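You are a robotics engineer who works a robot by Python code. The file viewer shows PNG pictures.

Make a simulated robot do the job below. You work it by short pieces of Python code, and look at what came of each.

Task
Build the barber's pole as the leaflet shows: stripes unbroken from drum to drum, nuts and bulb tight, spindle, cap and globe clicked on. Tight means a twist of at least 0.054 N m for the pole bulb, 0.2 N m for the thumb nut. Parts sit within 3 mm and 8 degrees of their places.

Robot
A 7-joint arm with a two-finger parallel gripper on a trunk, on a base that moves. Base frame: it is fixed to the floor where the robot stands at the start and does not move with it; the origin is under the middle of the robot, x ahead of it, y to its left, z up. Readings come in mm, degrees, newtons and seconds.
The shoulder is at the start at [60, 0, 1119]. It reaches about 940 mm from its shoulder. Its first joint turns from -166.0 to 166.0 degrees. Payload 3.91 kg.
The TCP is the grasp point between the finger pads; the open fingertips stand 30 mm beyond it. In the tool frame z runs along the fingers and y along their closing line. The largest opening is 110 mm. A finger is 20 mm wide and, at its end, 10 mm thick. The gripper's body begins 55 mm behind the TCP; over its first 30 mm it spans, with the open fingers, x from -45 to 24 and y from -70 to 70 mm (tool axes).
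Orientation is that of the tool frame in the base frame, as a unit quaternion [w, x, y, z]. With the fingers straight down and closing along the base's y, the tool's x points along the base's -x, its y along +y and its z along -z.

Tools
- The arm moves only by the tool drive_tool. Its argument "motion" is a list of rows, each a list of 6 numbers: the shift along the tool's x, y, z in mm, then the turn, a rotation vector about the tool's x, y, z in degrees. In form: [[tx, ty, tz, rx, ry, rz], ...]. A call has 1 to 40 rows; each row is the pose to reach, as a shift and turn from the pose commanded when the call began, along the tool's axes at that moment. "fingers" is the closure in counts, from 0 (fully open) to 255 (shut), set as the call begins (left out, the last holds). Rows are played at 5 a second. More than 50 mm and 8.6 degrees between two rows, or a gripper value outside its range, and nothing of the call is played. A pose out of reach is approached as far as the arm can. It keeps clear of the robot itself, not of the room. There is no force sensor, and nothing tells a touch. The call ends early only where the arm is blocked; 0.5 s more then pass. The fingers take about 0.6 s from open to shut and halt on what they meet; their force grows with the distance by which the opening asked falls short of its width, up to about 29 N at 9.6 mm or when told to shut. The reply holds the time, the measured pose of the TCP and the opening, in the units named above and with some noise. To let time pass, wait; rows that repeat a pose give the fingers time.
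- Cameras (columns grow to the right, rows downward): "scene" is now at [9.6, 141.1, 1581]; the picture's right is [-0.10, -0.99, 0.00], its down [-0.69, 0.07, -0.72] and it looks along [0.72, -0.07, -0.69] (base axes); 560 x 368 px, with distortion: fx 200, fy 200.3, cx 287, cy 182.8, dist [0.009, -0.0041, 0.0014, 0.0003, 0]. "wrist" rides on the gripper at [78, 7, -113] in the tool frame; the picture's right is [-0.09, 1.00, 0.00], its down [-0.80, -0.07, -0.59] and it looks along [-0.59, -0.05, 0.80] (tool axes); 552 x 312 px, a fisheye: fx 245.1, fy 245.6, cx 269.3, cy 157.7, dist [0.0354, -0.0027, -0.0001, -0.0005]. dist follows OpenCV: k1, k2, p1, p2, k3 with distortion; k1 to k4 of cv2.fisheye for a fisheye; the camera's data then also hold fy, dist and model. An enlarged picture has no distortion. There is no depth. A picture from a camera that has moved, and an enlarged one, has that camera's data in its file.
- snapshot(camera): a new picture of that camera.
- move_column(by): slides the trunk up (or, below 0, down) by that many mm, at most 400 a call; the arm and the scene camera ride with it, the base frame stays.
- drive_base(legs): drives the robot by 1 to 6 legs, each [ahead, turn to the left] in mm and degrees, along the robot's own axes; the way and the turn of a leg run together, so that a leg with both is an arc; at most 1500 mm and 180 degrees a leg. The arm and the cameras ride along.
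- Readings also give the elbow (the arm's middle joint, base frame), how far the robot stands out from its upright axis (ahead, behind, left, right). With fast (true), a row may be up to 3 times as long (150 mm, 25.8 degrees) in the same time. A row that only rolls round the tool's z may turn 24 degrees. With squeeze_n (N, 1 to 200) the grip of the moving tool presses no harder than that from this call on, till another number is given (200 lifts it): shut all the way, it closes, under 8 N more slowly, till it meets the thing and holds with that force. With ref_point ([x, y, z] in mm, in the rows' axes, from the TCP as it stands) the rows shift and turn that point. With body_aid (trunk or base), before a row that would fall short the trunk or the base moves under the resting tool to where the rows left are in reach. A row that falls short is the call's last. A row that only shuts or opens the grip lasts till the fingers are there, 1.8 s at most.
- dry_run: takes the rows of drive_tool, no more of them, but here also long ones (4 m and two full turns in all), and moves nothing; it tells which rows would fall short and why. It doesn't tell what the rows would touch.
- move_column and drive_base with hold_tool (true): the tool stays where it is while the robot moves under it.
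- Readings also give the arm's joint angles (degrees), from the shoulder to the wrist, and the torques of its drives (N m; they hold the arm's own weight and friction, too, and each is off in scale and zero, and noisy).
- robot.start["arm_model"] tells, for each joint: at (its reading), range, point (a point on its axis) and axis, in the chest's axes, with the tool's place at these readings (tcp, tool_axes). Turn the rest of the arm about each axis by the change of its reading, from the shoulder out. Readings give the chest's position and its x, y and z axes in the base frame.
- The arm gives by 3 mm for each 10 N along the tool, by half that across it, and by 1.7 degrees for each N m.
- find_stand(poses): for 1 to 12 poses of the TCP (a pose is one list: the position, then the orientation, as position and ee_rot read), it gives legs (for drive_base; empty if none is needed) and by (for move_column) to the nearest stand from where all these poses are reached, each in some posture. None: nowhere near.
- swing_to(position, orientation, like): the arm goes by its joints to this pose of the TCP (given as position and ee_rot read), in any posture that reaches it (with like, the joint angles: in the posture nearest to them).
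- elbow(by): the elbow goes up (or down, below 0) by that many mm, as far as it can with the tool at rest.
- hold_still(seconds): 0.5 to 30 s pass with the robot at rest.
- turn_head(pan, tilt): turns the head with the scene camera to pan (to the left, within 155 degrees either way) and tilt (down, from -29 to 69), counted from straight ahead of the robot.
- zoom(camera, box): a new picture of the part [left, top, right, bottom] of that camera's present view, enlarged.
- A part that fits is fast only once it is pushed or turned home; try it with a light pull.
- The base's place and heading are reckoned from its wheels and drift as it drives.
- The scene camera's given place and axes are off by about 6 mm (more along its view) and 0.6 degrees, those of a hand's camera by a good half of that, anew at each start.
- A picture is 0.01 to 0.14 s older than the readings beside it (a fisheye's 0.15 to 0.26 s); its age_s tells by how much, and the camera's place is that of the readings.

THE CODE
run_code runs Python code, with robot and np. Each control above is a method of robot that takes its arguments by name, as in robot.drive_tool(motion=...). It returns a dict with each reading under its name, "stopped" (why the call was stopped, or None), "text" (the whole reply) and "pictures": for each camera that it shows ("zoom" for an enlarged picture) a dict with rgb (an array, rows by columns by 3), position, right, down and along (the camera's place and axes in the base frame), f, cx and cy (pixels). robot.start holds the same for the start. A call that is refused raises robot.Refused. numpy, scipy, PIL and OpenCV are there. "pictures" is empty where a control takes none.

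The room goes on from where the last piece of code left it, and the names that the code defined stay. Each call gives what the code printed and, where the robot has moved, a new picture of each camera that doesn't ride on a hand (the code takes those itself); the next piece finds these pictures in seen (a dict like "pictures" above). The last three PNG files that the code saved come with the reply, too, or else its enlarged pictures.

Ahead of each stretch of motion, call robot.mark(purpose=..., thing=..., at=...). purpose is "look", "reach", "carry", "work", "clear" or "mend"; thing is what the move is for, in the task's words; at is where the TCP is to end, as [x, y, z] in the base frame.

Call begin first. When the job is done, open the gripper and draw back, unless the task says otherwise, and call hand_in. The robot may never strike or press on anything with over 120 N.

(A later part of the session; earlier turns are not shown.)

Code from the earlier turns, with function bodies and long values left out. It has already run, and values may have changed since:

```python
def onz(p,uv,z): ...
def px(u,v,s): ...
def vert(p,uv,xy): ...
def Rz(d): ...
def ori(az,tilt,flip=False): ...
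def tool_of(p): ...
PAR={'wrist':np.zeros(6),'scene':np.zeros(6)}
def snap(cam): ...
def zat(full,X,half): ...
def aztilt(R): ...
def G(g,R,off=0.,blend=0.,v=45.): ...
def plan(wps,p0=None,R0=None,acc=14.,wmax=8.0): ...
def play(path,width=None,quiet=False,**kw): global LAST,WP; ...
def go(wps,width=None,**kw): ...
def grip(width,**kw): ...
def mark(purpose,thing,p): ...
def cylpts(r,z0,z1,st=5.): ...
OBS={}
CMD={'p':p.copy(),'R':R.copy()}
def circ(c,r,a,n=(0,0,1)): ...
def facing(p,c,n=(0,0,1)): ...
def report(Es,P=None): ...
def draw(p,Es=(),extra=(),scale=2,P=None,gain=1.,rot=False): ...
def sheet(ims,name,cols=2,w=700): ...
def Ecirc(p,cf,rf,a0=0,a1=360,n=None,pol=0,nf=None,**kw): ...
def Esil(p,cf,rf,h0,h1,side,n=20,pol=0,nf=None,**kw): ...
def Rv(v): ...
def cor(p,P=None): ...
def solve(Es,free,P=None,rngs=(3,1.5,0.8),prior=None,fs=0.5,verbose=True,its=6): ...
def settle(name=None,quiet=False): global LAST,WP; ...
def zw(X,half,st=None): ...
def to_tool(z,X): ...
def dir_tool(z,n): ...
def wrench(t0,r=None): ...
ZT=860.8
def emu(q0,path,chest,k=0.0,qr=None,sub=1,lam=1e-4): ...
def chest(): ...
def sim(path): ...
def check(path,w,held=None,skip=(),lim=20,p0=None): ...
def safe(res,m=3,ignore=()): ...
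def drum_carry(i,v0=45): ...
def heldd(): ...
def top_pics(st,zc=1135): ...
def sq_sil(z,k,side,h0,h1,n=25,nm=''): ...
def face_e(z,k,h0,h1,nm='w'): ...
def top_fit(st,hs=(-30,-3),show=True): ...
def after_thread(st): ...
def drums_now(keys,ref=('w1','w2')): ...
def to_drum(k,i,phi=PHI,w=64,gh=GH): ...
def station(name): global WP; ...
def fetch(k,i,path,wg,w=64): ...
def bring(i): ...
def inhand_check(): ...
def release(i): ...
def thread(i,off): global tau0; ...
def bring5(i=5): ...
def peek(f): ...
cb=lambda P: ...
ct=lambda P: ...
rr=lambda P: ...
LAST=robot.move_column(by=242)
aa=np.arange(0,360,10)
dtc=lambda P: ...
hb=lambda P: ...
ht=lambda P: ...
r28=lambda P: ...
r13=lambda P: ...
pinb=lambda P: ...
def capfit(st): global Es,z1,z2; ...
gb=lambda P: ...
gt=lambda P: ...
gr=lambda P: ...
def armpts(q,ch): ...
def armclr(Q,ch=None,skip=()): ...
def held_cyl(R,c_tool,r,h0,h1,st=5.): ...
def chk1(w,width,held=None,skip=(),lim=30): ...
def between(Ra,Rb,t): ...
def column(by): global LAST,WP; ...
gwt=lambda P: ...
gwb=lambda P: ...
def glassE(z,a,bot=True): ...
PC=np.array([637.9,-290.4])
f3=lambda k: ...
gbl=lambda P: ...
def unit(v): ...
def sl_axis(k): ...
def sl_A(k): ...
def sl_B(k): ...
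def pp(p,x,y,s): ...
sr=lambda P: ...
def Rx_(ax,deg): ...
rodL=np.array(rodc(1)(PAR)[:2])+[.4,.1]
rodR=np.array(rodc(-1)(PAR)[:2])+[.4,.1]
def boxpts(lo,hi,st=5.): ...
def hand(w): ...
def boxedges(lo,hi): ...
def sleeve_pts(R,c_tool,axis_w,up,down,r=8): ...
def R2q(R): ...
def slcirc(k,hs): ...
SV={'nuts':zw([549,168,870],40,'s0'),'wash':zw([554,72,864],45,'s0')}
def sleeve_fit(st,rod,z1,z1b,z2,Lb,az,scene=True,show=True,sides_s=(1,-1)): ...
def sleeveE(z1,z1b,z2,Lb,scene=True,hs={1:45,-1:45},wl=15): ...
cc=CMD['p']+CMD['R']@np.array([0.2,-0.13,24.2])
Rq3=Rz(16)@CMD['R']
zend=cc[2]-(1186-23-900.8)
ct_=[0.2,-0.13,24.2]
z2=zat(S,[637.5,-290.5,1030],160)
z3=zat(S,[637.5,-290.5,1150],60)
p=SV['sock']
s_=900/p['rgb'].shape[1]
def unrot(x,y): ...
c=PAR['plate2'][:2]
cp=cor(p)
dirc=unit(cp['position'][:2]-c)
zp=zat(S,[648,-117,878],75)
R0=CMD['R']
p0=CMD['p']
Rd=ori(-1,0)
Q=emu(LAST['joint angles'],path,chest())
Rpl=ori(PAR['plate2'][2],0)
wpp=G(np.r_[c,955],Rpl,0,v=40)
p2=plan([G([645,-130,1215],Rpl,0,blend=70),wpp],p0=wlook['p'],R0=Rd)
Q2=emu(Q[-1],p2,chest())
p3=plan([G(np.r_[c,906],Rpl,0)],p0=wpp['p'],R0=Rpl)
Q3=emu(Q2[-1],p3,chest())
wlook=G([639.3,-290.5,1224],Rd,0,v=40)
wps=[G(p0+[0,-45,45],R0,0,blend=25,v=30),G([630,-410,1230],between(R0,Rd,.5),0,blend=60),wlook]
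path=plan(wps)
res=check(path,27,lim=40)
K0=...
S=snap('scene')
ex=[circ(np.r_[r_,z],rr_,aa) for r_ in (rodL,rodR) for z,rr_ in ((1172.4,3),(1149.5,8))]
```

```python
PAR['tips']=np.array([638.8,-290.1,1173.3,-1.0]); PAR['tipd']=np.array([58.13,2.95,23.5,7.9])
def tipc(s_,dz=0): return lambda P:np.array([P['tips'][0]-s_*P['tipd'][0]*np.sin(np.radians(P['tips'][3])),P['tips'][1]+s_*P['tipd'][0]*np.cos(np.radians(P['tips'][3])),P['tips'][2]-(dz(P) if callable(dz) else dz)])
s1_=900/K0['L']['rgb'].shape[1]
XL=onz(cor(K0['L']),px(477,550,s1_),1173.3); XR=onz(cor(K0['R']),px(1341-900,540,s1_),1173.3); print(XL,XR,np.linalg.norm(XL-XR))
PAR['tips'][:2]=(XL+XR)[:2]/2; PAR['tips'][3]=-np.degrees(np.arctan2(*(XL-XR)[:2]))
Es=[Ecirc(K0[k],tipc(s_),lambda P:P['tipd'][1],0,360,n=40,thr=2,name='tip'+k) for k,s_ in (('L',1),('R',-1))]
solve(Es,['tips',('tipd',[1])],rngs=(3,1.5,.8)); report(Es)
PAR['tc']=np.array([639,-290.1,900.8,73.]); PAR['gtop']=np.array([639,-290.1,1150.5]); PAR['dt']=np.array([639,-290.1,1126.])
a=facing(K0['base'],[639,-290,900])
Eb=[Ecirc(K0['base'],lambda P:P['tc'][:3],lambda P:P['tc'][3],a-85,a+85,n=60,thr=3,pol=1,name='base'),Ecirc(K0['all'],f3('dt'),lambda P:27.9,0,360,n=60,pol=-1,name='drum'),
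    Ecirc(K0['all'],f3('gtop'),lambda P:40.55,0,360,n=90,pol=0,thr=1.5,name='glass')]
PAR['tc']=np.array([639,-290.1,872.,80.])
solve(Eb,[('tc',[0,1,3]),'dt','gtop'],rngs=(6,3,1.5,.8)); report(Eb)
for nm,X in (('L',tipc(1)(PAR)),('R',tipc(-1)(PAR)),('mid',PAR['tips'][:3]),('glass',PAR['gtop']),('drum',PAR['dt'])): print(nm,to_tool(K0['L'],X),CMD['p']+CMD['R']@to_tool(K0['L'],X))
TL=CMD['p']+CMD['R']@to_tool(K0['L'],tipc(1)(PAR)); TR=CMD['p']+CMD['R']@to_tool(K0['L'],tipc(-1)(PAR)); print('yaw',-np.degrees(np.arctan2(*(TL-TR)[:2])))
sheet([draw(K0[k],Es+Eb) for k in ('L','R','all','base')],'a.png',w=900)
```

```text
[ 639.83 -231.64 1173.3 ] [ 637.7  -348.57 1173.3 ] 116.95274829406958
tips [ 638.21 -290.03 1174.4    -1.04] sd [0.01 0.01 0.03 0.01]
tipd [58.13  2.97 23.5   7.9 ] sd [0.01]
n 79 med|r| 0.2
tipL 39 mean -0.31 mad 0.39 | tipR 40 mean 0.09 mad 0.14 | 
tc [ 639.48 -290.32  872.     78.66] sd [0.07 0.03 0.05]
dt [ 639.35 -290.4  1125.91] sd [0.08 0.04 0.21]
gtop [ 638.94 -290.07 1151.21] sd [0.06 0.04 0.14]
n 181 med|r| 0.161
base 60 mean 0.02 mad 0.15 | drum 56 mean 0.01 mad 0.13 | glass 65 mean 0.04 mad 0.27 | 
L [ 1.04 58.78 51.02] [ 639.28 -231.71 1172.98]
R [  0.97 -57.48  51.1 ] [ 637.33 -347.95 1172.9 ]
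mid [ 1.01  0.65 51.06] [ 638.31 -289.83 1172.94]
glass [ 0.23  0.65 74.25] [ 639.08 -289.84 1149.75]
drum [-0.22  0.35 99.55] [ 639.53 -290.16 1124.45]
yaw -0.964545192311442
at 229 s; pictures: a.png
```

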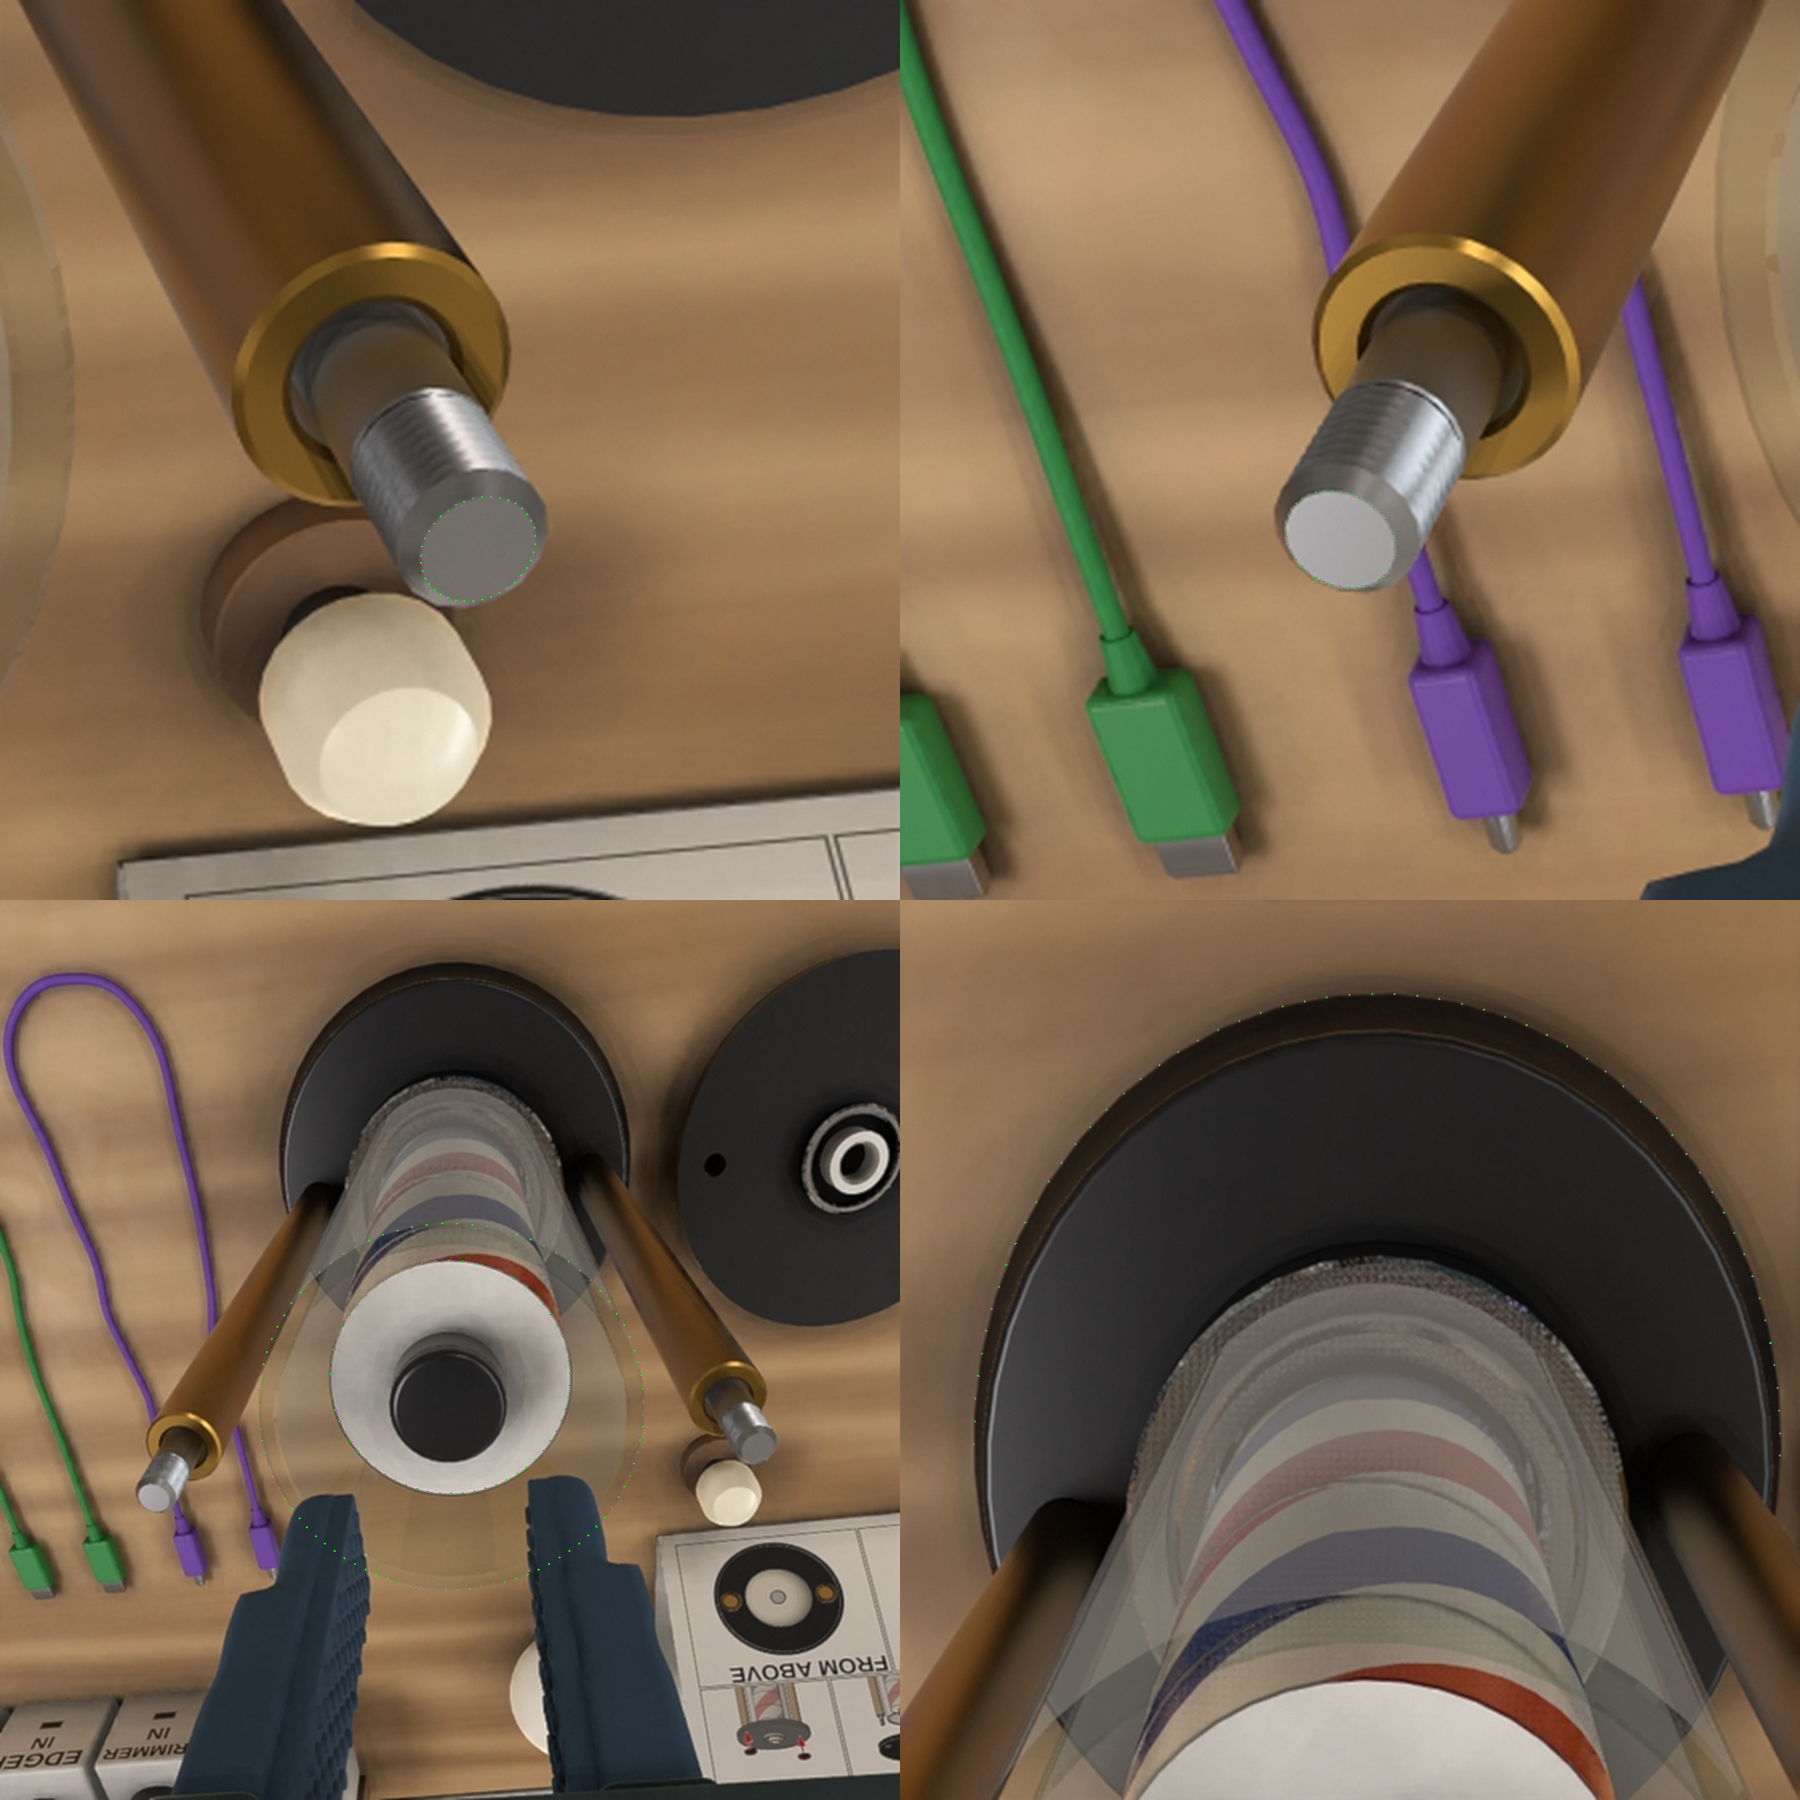

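```python
K0fit={k:PAR[k].copy() for k in ('tips','tc','gtop','dt')}; K0tool={k:to_tool(K0['L'],X) for k,X in (('L',tipc(1)(PAR)),('R',tipc(-1)(PAR)),('base',PAR['tc'][:3]))}; K0cmd=(CMD['p'].copy(),CMD['R'].copy())
c=PAR['plate2'][:2]+[1.0,0.2]
wpp=G(np.r_[c,950],Rpl,0,v=40)
p2=plan([G([645,-125,1232],Rpl,0,blend=70),wpp]); res=check(p2,56,lim=40); safe(res,15); Q2=emu(LAST['joint angles'],p2,chest()); print(Q2[-1].round(0),armclr(Q2))
mark('reach','top plate',np.r_[c,905.5])
play(p2,56)
settle('p0')
def platezooms(st,cz):
    c=cz[:2]; yv=CMD['R'][:2,1]
    return {'c':zw(cz,85,st),'L':zw(cz+np.r_[58*yv,0],20,st),'R':zw(cz-np.r_[58*yv,0],20,st),'s':zw(cz+[0,0,8],32,st)}
PZ=platezooms('p0',np.r_[c,874.5])
ex=[circ(np.r_[c,874.5],74,aa),circ(np.r_[c,880.5],21,aa),circ(np.r_[c,888],12,aa)]+[circ(np.r_[c+s_*58.15*Rpl[:2,1],874.5],4.6,aa[::2]) for s_ in (1,-1)]
sheet([draw(PZ[k],[],ex) for k in 'cLRs'],'a.png',w=800)
```

```text
rows 13 clear: fing-rodL 22.1@1, fing-socket 31.7@12, fing-rodR 34.2@0
[ -0.  40.  25. 112. -29.  34.  23.] [((43, 12), 'rodL'), ((45, 12), 'slvL'), ((69, 12), 'glass')]
t 232.2 rows 13 tcp [ 648.64 -116.16  948.99] azt [-3.19  0.01 -0.  ] err [-0.76  0.43 -1.01] [-0.    0.01  0.06] grip 56.6 
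   q [-0.2, 39.9, 25.3, 111.8, -29.0, 34.6, 23.5] tau [-0.83, -19.21, 3.17, -5.4, -0.04, -0.11, -0.01] trunk 11.0
settled tcp [ 648.74 -116.08  949.23] azt [-3.17  0.03 -0.02] err [-0.66  0.51 -0.77] [-0.02 -0.02  0.07] read-cam [ 0.75 -1.18  0.57] grip 56.6
at 233 s; pictures: scene, a.png
```

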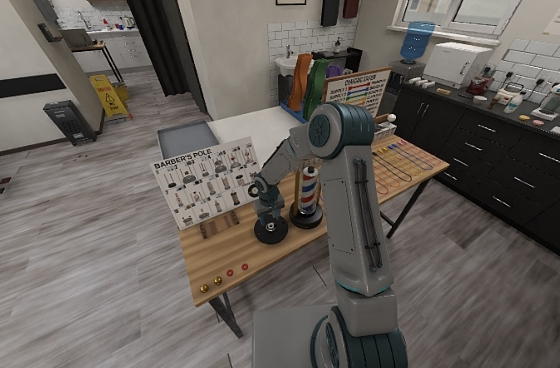

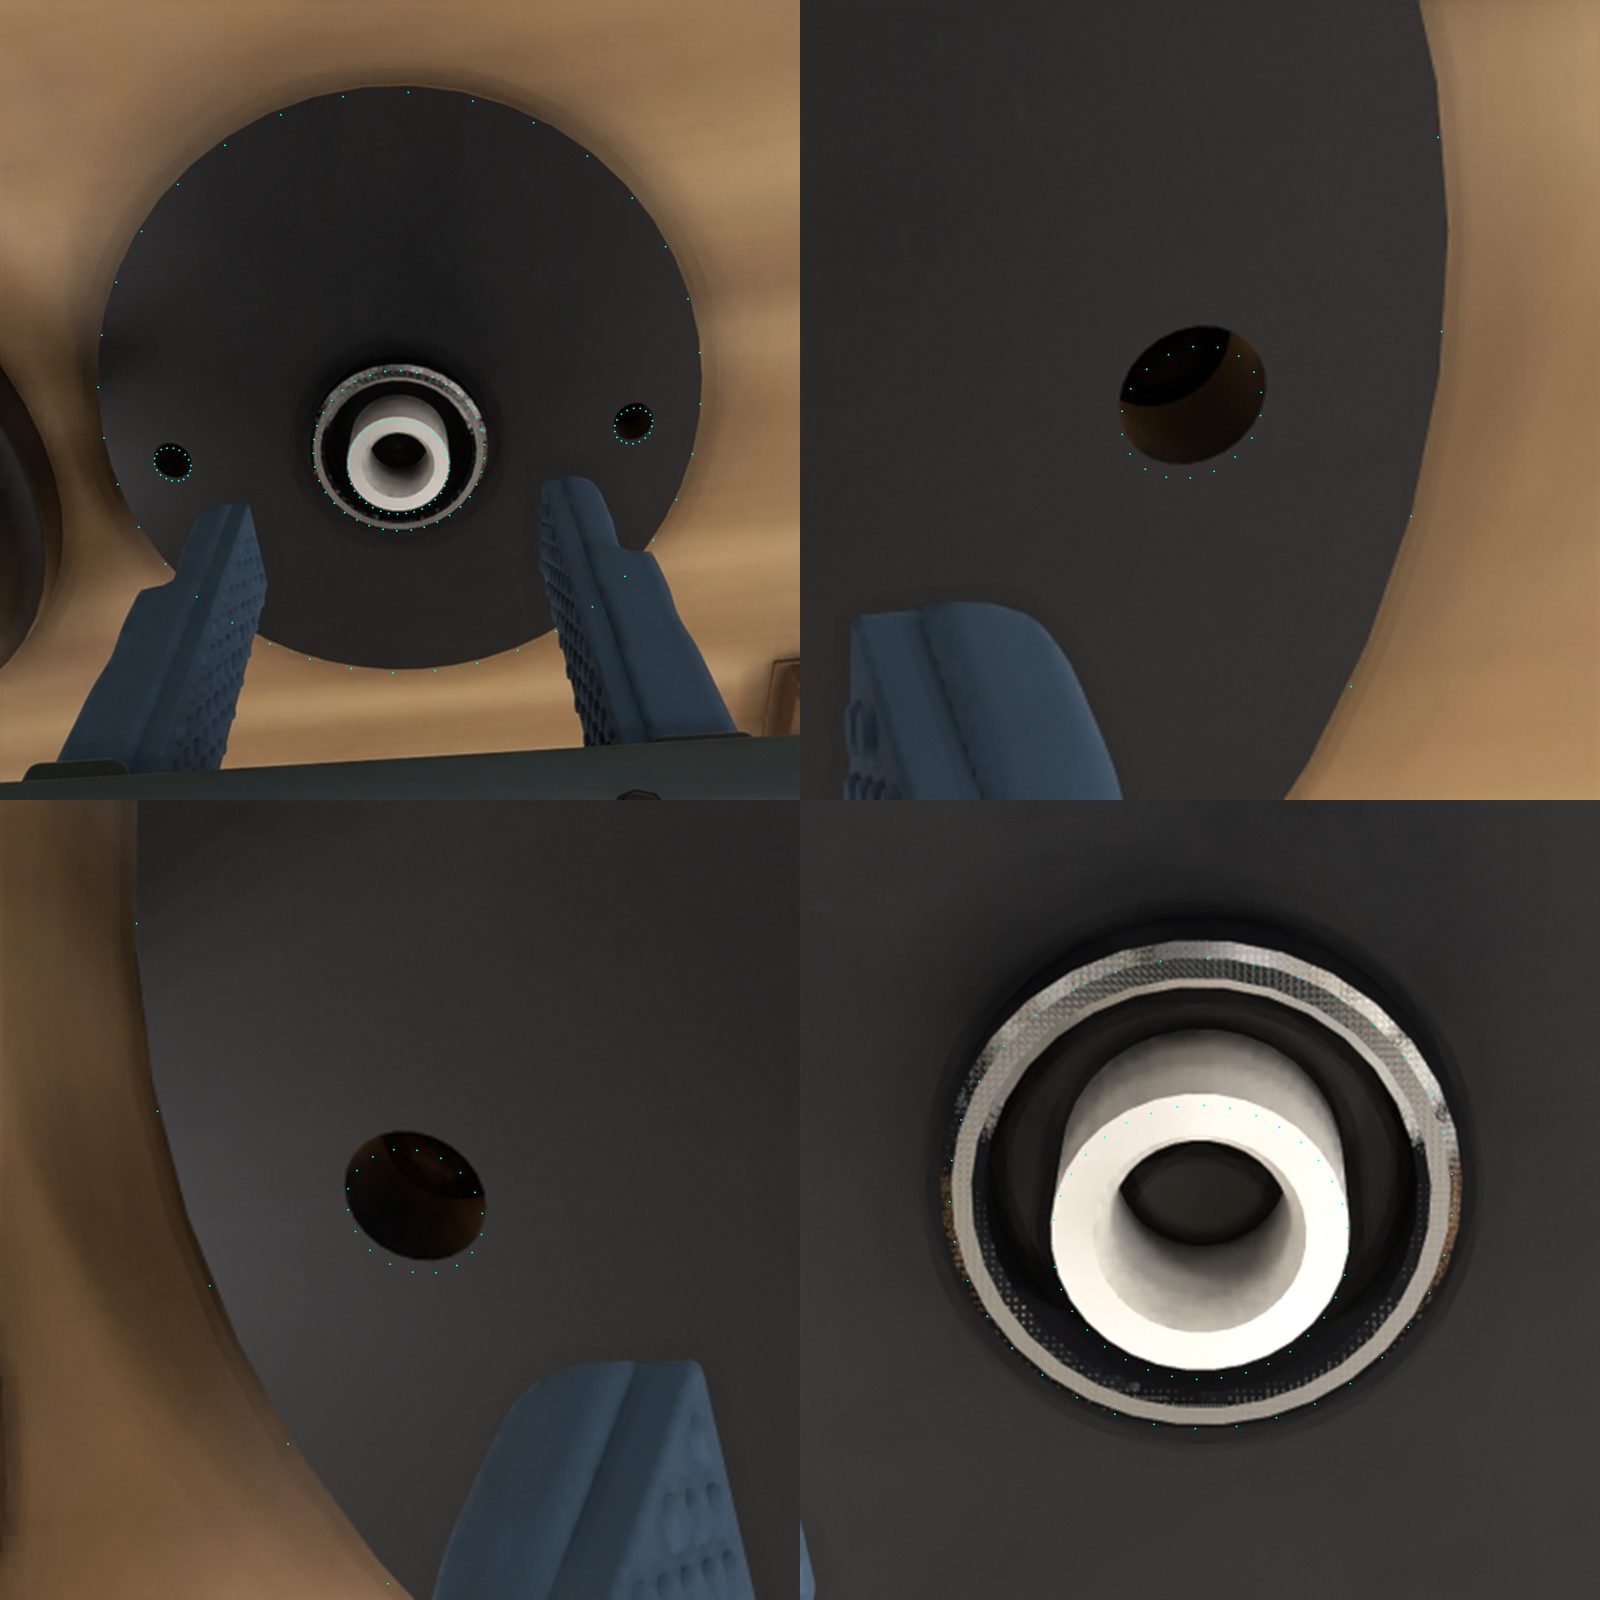

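```python
def pl_R(P): 
    x=P['pl']; return Rv([-x[4],x[3],0])@Rz(x[5])
pl_n=lambda P:pl_R(P)[:,2]
def pl_pt(y,h): return lambda P:P['pl'][:3]+pl_R(P)@np.array([0,y(P) if callable(y) else y,h(P) if callable(h) else h])
PAR['pld']=np.array([74.,4.85,12.,8.4,13.5,58.13])
def plateE(PZ):
    Es=[Ecirc(PZ['c'],pl_pt(0,0),lambda P:P['pld'][0],0,360,n=120,nf=pl_n,pol=1,name='rim')]
    Es+=[Ecirc(PZ[k],pl_pt(s_*58.13,0),lambda P:P['pld'][1],0,360,n=40,nf=pl_n,pol=1,thr=2,name='hole'+k) for k,s_ in (('L',1),('R',-1))]
    Es+=[Ecirc(PZ['s'],pl_pt(0,lambda P:P['pld'][4]),lambda P:P['pld'][2],0,360,n=40,nf=pl_n,pol=-1,name='sock')]
    return Es
PAR['pl']=np.array([c[0]-1.1,c[1],874.5,0,0,-3.24])
Es=plateE(PZ); solve(Es,[('pl',[0,1,2,5]),('pld',[0,1,2,4])],rngs=(6,3,1.5,.8)); report(Es)
def plate_cmd(z): return [CMD['p']+CMD['R']@to_tool(z,pl_pt(y,0)(PAR)) for y in (0,58.13,-58.13)]
pcs=plate_cmd(PZ['c']); yawp=-np.degrees(np.arctan2(*(pcs[1]-pcs[2])[:2])); print(pcs,yawp)
sheet([draw(PZ[k],Es) for k in 'cLRs'],'a.png',w=700)
```

```text
pl [ 648.45 -116.45  873.98    0.      0.     -3.19] sd [0.01 0.01 0.03 0.01]
pld [74.03  4.76 12.03  8.4  14.08 58.13] sd [0.02 0.01 0.01 0.04]
n 207 med|r| 0.158
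rim 87 mean 0.09 mad 0.24 | holeL 40 mean -0.05 mad 0.13 | holeR 40 mean 0.04 mad 0.09 | sock 40 mean -0.00 mad 0.12 | 
[array([ 649.09, -116.93,  874.74]), array([652.39, -58.9 , 874.76]), array([ 645.78, -174.97,  874.73])] -3.260532236172921
at 233 s; pictures: a.png
```

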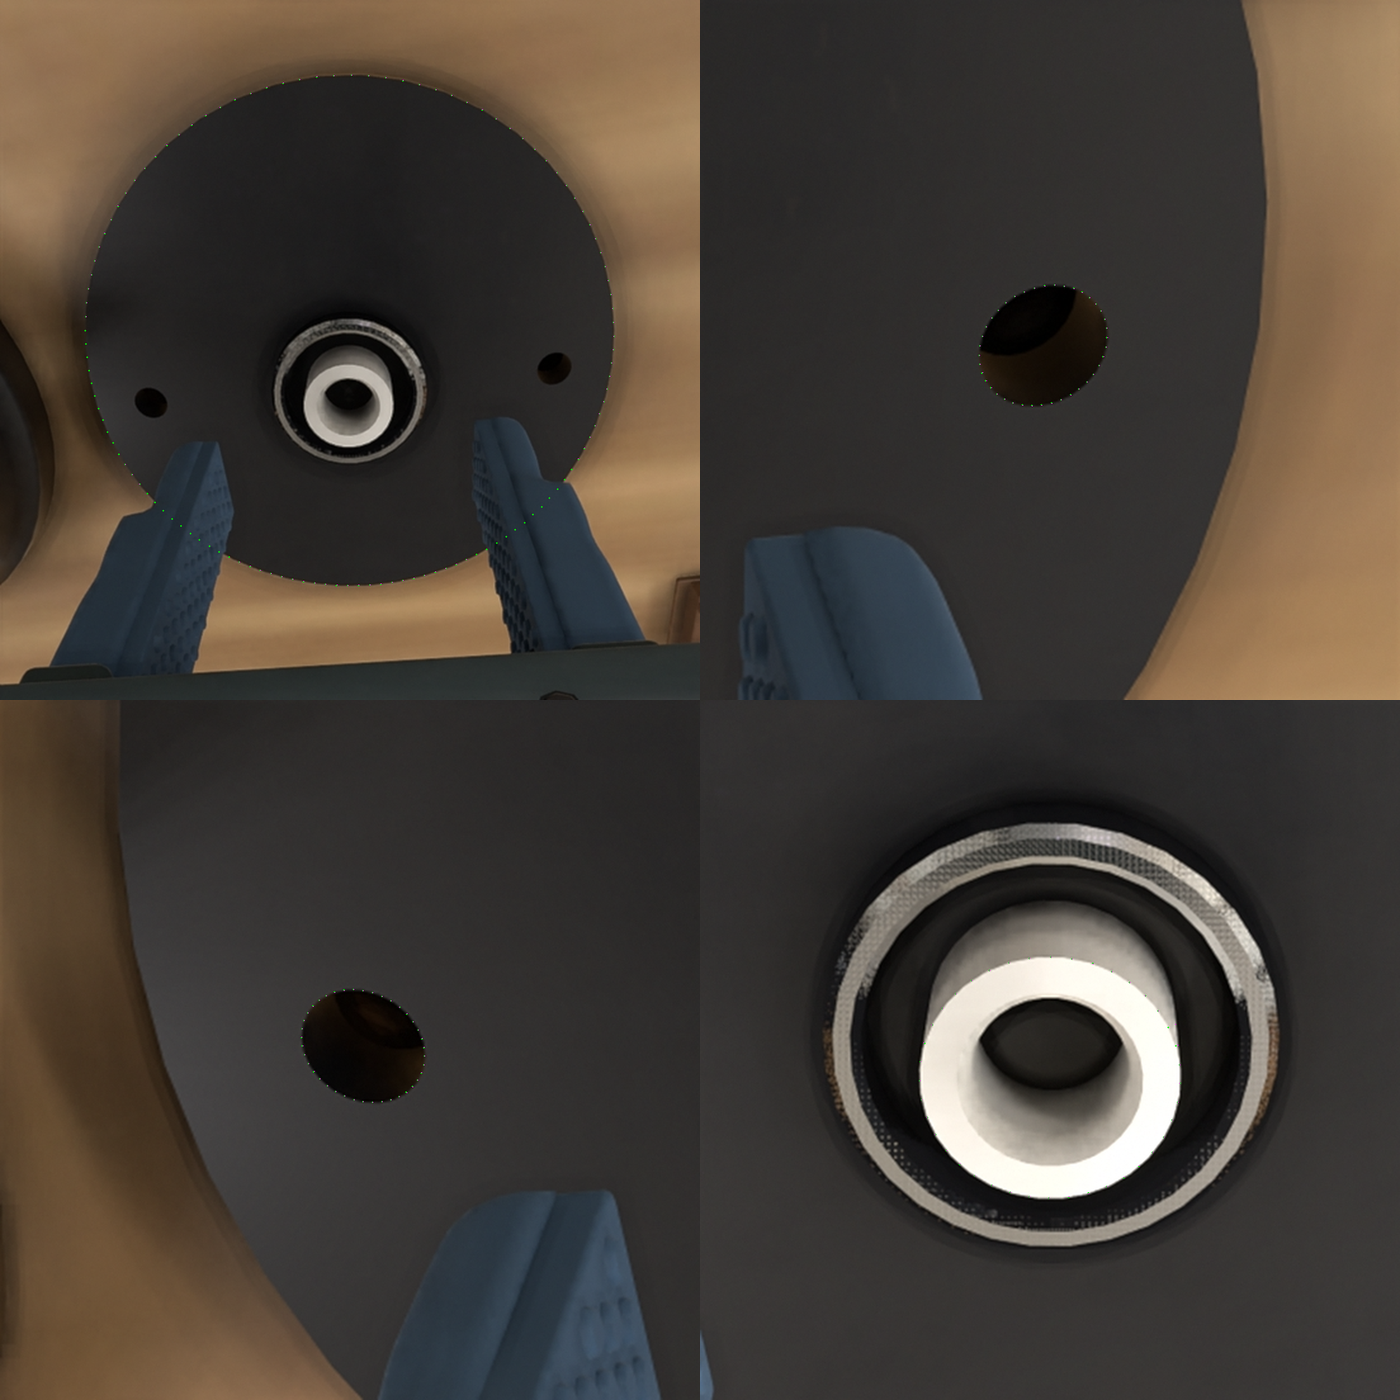

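```python
Rpl=ori(yawp,0); wpl=G(pcs[0]+[0,0,30.9],Rpl,0,v=18)
pa=plan([wpl]); res=check(pa,56,lim=20)
play(pa); tauP=np.array(LAST['joint torques'])
grip(0); print(wrench(tauP))
station('p1')
PZ=platezooms('p1',pcs[0])
tp,tR=tool_of(PZ['c']); PAR['pl']=np.r_[tp+tR@[0,0,30.9],0,0,yawp]
Es=plateE(PZ); solve(Es,['pl'],rngs=(6,3,1.5,.8)); report(Es)
print([to_tool(PZ['c'],pl_pt(y,0)(PAR)) for y in (0,58.13,-58.13)],dir_tool(PZ['c'],pl_n(PAR)))
sheet([draw(PZ[k],Es) for k in 'cLRs'],'a.png',w=700)
```

```text
rows 4 clear: fing-plate 1.1@3, fing-socket 6.9@3, fing-table 14.8@3
t 233.9 rows 4 tcp [ 648.85 -116.54  904.67] azt [-3.28  0.07 -0.07] err [-0.24  0.39 -0.97] [-0.07  0.03 -0.02] grip 56.6 
   q [-3.1, 44.9, 21.5, 111.4, -31.7, 29.6, 25.7] tau [-0.9, -19.89, 2.84, -5.16, -0.02, -0.1, 0.07] trunk 11.0
t 234.9 rows 1 tcp [ 648.09 -117.32  905.75] azt [-3.32  0.11 -0.02] err [-1.   -0.38  0.11] [-0.02  0.11 -0.06] grip 43.5 
   q [-3.1, 44.8, 21.5, 111.4, -31.7, 29.6, 25.7] tau [-0.76, -19.32, 2.57, -5.17, 0.02, -0.11, 0.09] trunk 11.0
(array([-0.53,  0.32,  1.29]), array([-0.07, -0.09,  0.02]))
pl [ 647.98 -117.38  874.76   -0.04   -0.09   -3.28] sd [0.01 0.01 0.02 0.05 0.02 0.02]
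n 190 med|r| 0.175
rim 70 mean -0.02 mad 0.25 | holeL 40 mean -0.05 mad 0.09 | holeR 40 mean -0.04 mad 0.08 | sock 40 mean 0.16 mad 0.23 | 
[array([ 0.05, -0.06, 31.  ]), array([ 0.09, 58.07, 30.88]), array([  0.  , -58.19,  31.11])] [ 0. -0. -1.]
at 235 s; pictures: scene, a.png
```

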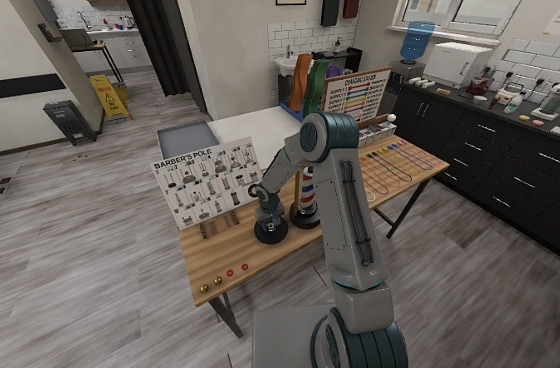

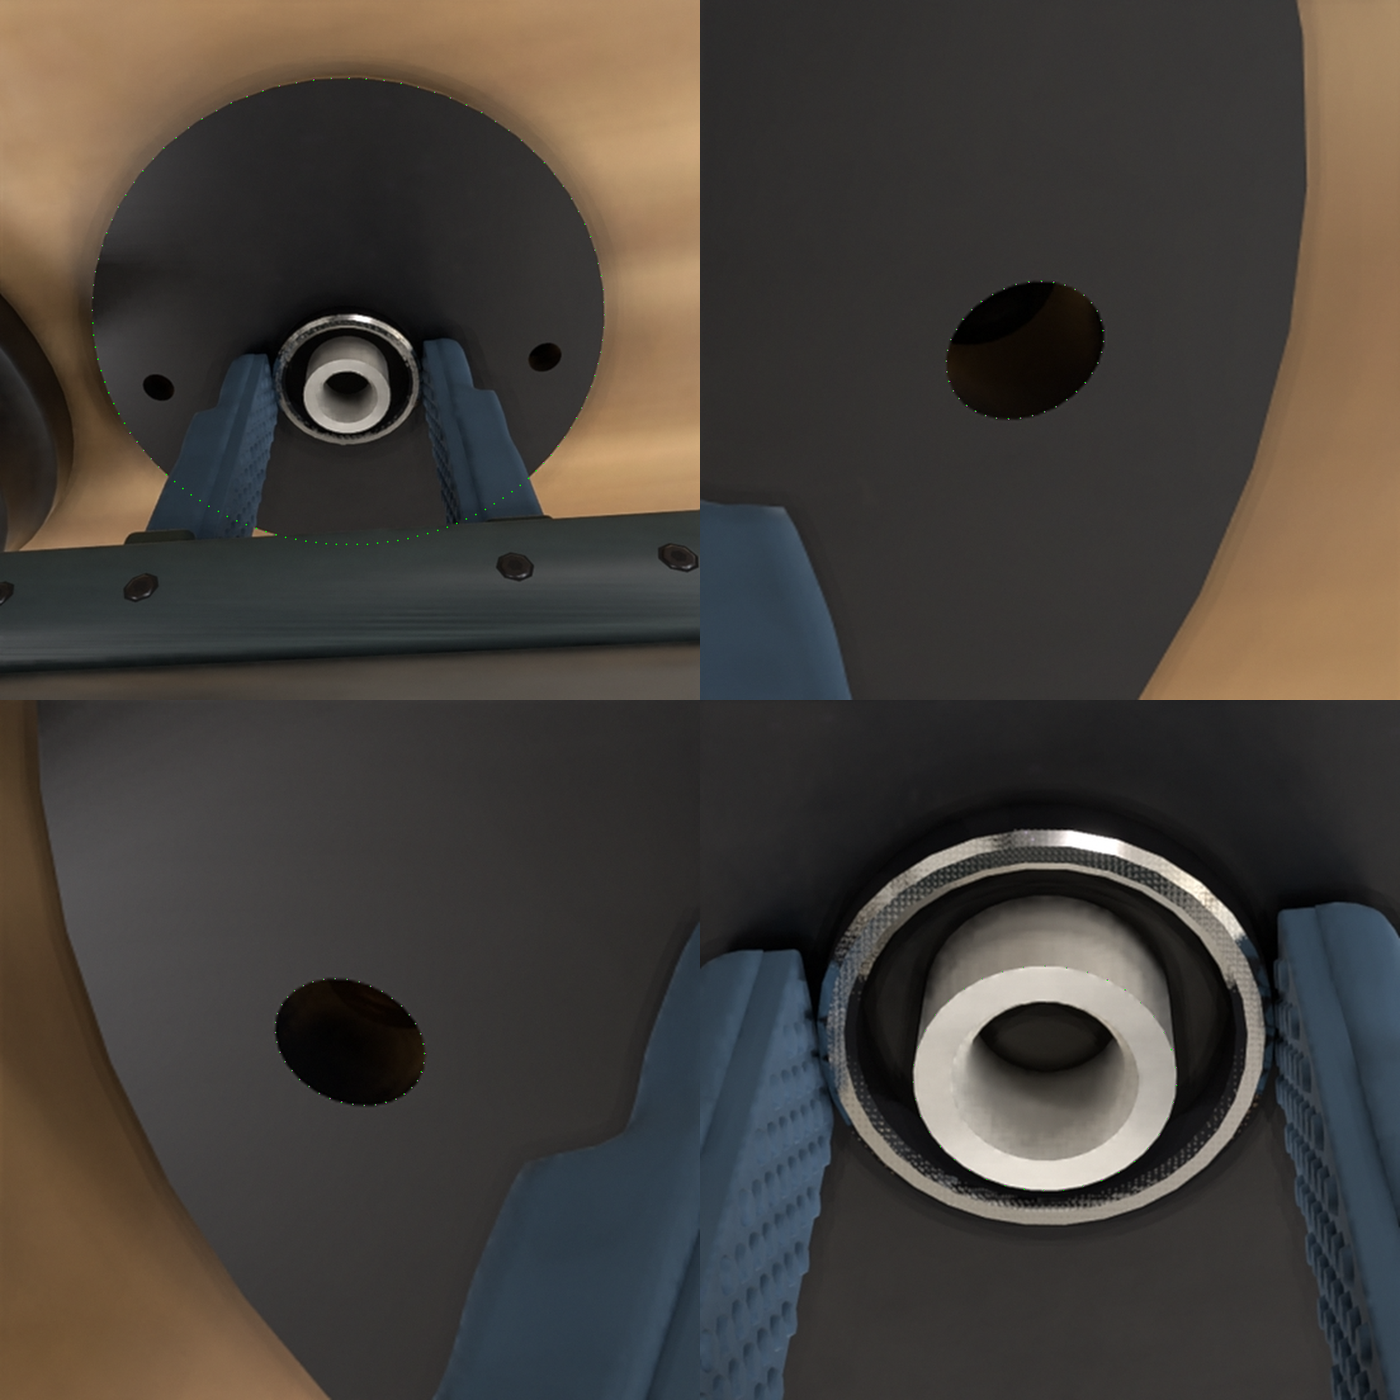

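```python
def plate_inhand(st):
    global PZ,Es
    station(st); cz=CMD['p']+CMD['R']@np.array([0,0,31.])
    PZ=platezooms(st,cz); tp,tR=tool_of(PZ['c']); PAR['pl']=np.r_[tp+tR@[0,0,31],0,0,aztilt(tR)[0]]
    Es=plateE(PZ); solve(Es,['pl'],rngs=(4,2,.8),verbose=False); report(Es)
    H=[to_tool(PZ['c'],pl_pt(y,0)(PAR)) for y in (0,58.13,-58.13)]; n=dir_tool(PZ['c'],pl_n(PAR)); print(H,np.degrees(n[:2])); return H,n
wtop=G([638.3,-289.8,1224],ori(-0.96,0),0,v=25)
mark('carry','top plate',np.array([638.3,-289.8,1190.5]))
pl0=CMD['p'].copy()
go([G(pl0+[0,1,25],CMD['R'],0,v=12)]); print(wrench(tauP))
H,n=plate_inhand('p2')
assert abs(H[0][2]-31)<0.5 and np.abs(np.degrees(n[:2])).max()<1
heldP=np.vstack([cylpts(74,31,41),cylpts(38,41,45)])
OBS.pop('plate'); OBS.pop('socket')
path=plan([G([648,-113,1245],CMD['R'],0,blend=22,v=35),G([638.3,-289.8,1242],wtop['R'],0,blend=14,v=35),wtop],acc=11); res=check(path,44,heldP,lim=40); safe(res,9)
print(sim(path),armclr(emu(LAST['joint angles'],path,chest())))
play(path)
settle('p3')
H,n=plate_inhand('p3')
zb=zw([600,-290.5,900],80,'p3'); S=snap('scene'); zs=zat(S,[637.5,-290.5,1170],70); zsl=zat(S,[637.5,-290.5,1080],110)
sheet([draw(zb),draw(zs),draw(PZ['L'],gain=2),draw(PZ['R'],gain=2)],'a.png',w=900)
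```

```text
t 235.9 rows 3 tcp [ 649.25 -116.32  930.7 ] azt [-3.33  0.08  0.02] err [ 0.16 -0.39  0.05] [ 0.02  0.07 -0.07] grip 43.5 
   q [-1.7, 41.8, 23.4, 111.8, -29.8, 32.4, 24.3] tau [-0.7, -20.06, 3.22, -5.83, 0.05, 0.09, -0.01] trunk 11.0
(array([-1.23,  0.29, -1.61]), array([-0.2 , -0.47, -0.07]))
rim 70 mean -0.01 mad 0.24 | holeL 31 mean 0.00 mad 0.24 | holeR 32 mean -0.06 mad 0.14 | sock 40 mean 0.05 mad 0.13 | 
[array([ 0.06, -0.05, 30.97]), array([ 0.08, 58.08, 30.88]), array([  0.03, -58.18,  31.06])] [ 0.04 -0.09]
rows 17 clear: held-rodR 15.1@16, held-rodL 16.0@16, held-base 25.1@0, held-glass 28.7@16, fing-rodL 30.0@16, held-slvL 30.8@16, fing-rodR 31.0@16, held-slvR 31.3@16, held-table 34.1@0
q [ 25.  22.  33.  89. -12.  73. -14.] dq 5 margin 35 [((43, 0), 'rodL'), ((43, 0), 'slvL'), ((67, 0), 'glass')]
t 239.7 rows 17 tcp [ 637.74 -290.17 1225.53] azt [-1.06  0.35 -0.18] err [-0.56 -0.37  1.53] [-0.18  0.3  -0.1 ] grip 43.5 
   q [24.2, 21.8, 32.7, 88.4, -12.4, 73.5, -13.2] tau [-0.49, -16.91, 2.56, -9.42, 0.02, -0.07, 0.08] trunk 11.0
settled tcp [ 637.61 -289.87 1225.7 ] azt [-1.08  0.34 -0.16] err [-0.69 -0.07  1.7 ] [-0.15  0.31 -0.12] read-cam [ 2.05  1.16 -1.8 ] grip 43.5
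rim 75 mean 0.01 mad 0.27 | holeL 35 mean -0.03 mad 0.22 | holeR 37 mean 0.05 mad 0.23 | sock 40 mean 0.25 mad 0.34 | 
[array([ 0.02, -0.06, 30.97]), array([ 0.07, 58.07, 30.85]), array([ -0.02, -58.19,  31.1 ])] [ 0.21 -0.12]
at 240 s; pictures: scene, a.png
```

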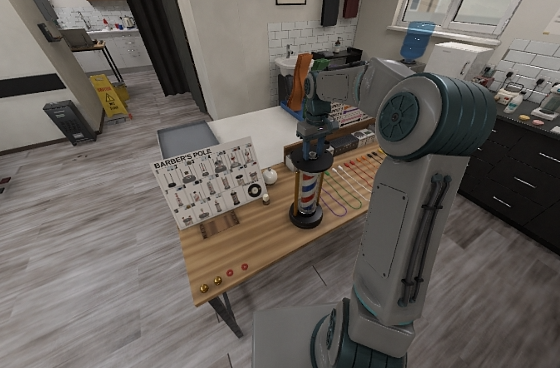

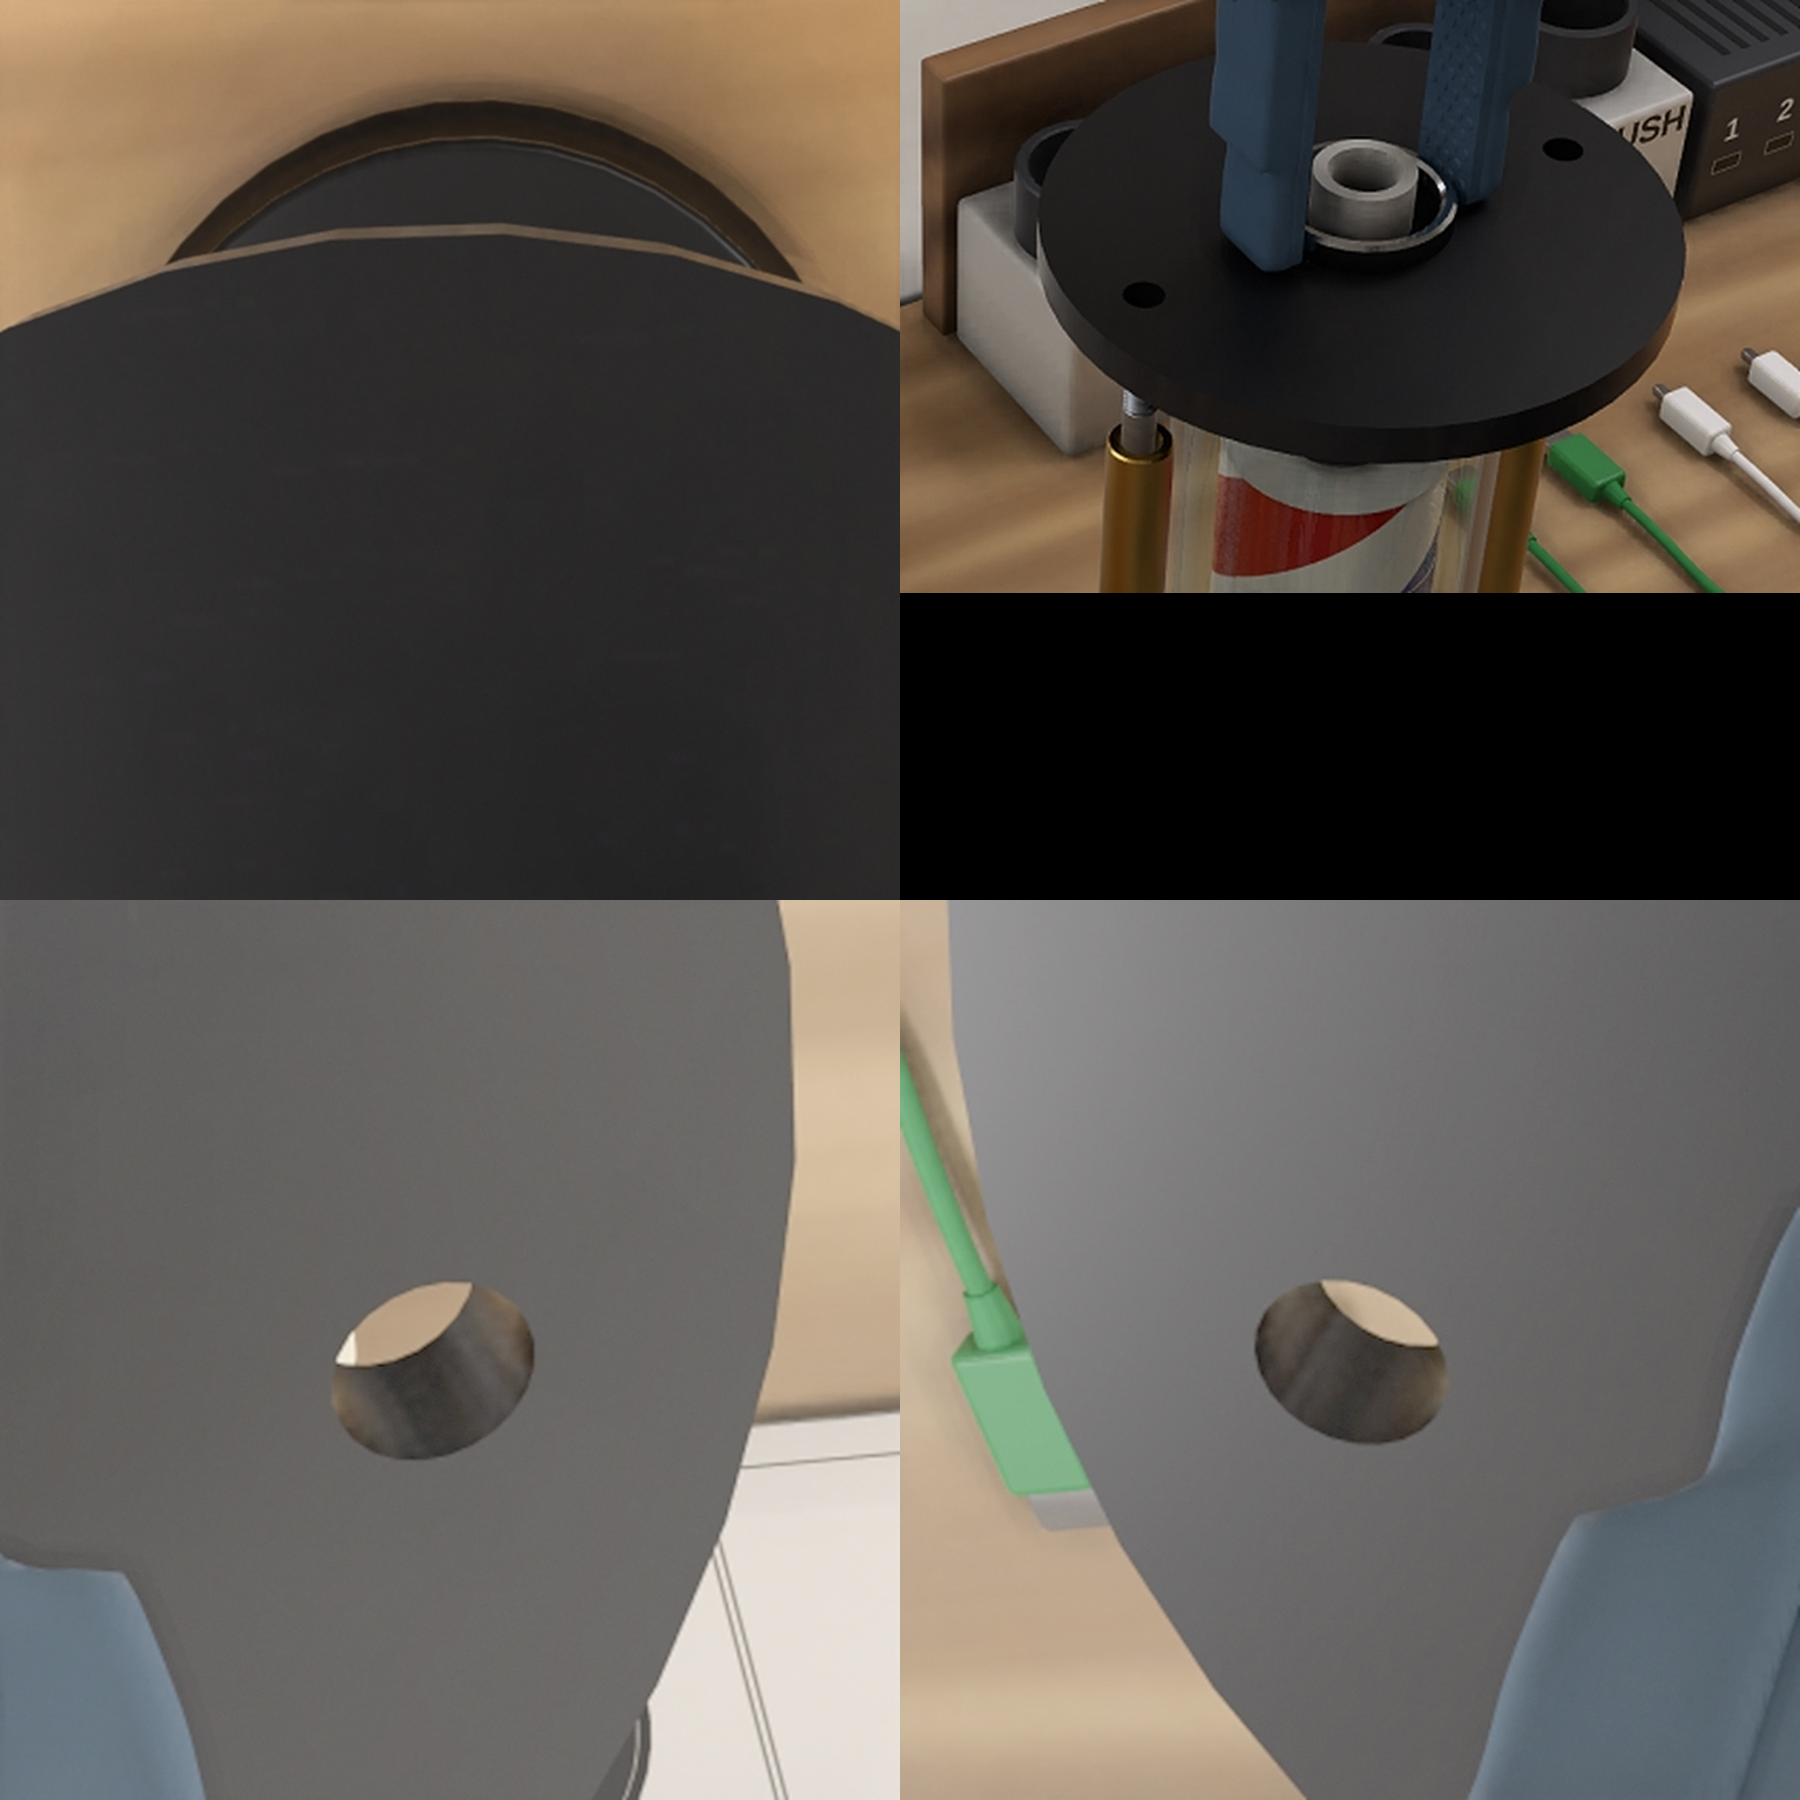

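```python
PAR['tc']=K0fit['tc'].copy(); a=facing(zb,[639,-290,900])
Eb=[Ecirc(zb,lambda P:P['tc'][:3],lambda P:P['tc'][3],a-48,a+48,n=60,thr=3,pol=1,name='base')]
solve(Eb,[('tc',[0,1])],rngs=(6,3,1.5,.8)); report(Eb)
tipsnow=PAR['tc'][:2]+(K0fit['tips'][:2]-K0fit['tc'][:2]); print('wrist: rods - plate',tipsnow-PAR['pl'][:2],'yaw plate',PAR['pl'][5])
# scene: plate and rod L, sleeves
plw=PAR['pl'].copy(); PAR['tips']=np.r_[plw[:2],plw[2]-20.2,-1.04]
for z in (zs,): z['st']='p3s'; z['piv']=plw[:3]
PAR['p3s']=np.zeros(6); a2=facing(zs,plw[:3])
Ep=[Ecirc(zs,pl_pt(s_*58.13,0),lambda P:4.76,0,360,n=30,nf=pl_n,pol=1,thr=1.5,name='h%d'%s_) for s_ in (1,-1)]
Ep+=[Ecirc(zs,pl_pt(0,14.08),lambda P:8.45,0,360,n=30,nf=pl_n,pol=1,thr=2,name='sock')]
Ep+=[Ecirc(zs,pl_pt(0,-10),lambda P:74,a2-75,a2+75,n=50,nf=pl_n,pol=1,thr=3,name='low')]
Xs=onz(cor(zs),px(1144-900,295,900/560),plw[2]); PAR['p3s'][:3]=pl_pt(58.13,0)(PAR)-Xs
solve(Ep,[('p3s',[0,1,2])],rngs=(4,2,1)); report(Ep)
Er=[Esil(zs,tipc(1),lambda P:3.97,-20,-12,s_,n=12,thr=2,name='rod%d'%s_) for s_ in (1,-1)]+[Esil(zs,tipc(1),lambda P:7.95,-55,-28,s_,n=16,thr=2,name='slL%d'%s_) for s_ in (1,-1)]
Er+=[Esil(zs,tipc(-1),lambda P:7.95,-125,-90,s_,n=16,thr=2,name='slR%d'%s_) for s_ in (1,-1)]
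Er+=[Ecirc(zs,tipc(1,23.3),lambda P:7.2,a2-80,a2+80,n=16,thr=2,name='slTop')]
solve(Er,[('tips',[0,1])],rngs=(3,1.5,.8)); report(Er)
dd=PAR['tips'][:2]-plw[:2]; n_=np.array([-np.sin(np.radians(a2)),np.cos(np.radians(a2))]); print('scene: rods - plate',dd,'lateral',dd@n_,n_)
sheet([draw(zs,Ep+Er,scale=3,gain=1.6)],'a.png',cols=1,w=1680)
```

```text
tc [ 638.17 -290.49  872.     78.66] sd [0.02 0.04]
n 58 med|r| 0.172
base 58 mean 0.01 mad 0.17 | 
wrist: rods - plate [-0.52 -0.19] yaw plate -1.0357175100444191
p3s [-0.09 -0.04  1.01  0.    0.    0.  ] sd [0.18 0.15 0.19]
n 138 med|r| 0.169
h1 30 mean 0.06 mad 0.18 | h-1 30 mean 0.12 mad 0.17 | sock 30 mean -0.13 mad 0.20 | low 48 mean 0.02 mad 0.15 | 
tips [ 637.54 -291.6  1174.53   -1.04] sd [0.08 0.06]
n 92 med|r| 0.399
rod1 8 mean 1.11 mad 1.11 | rod-1 12 mean -0.88 mad 1.34 | slL1 16 mean -0.03 mad 0.08 | slL-1 16 mean 0.52 mad 0.55 | slR1 12 mean 1.77 mad 1.77 | slR-1 15 mean 0.02 mad 0.32 | slTop 13 mean -0.07 mad 0.10 | 
scene: rods - plate [ 0.11 -1.58] lateral 1.1507347691538639 [-0.63 -0.77]
at 240 s; pictures: a.png
```

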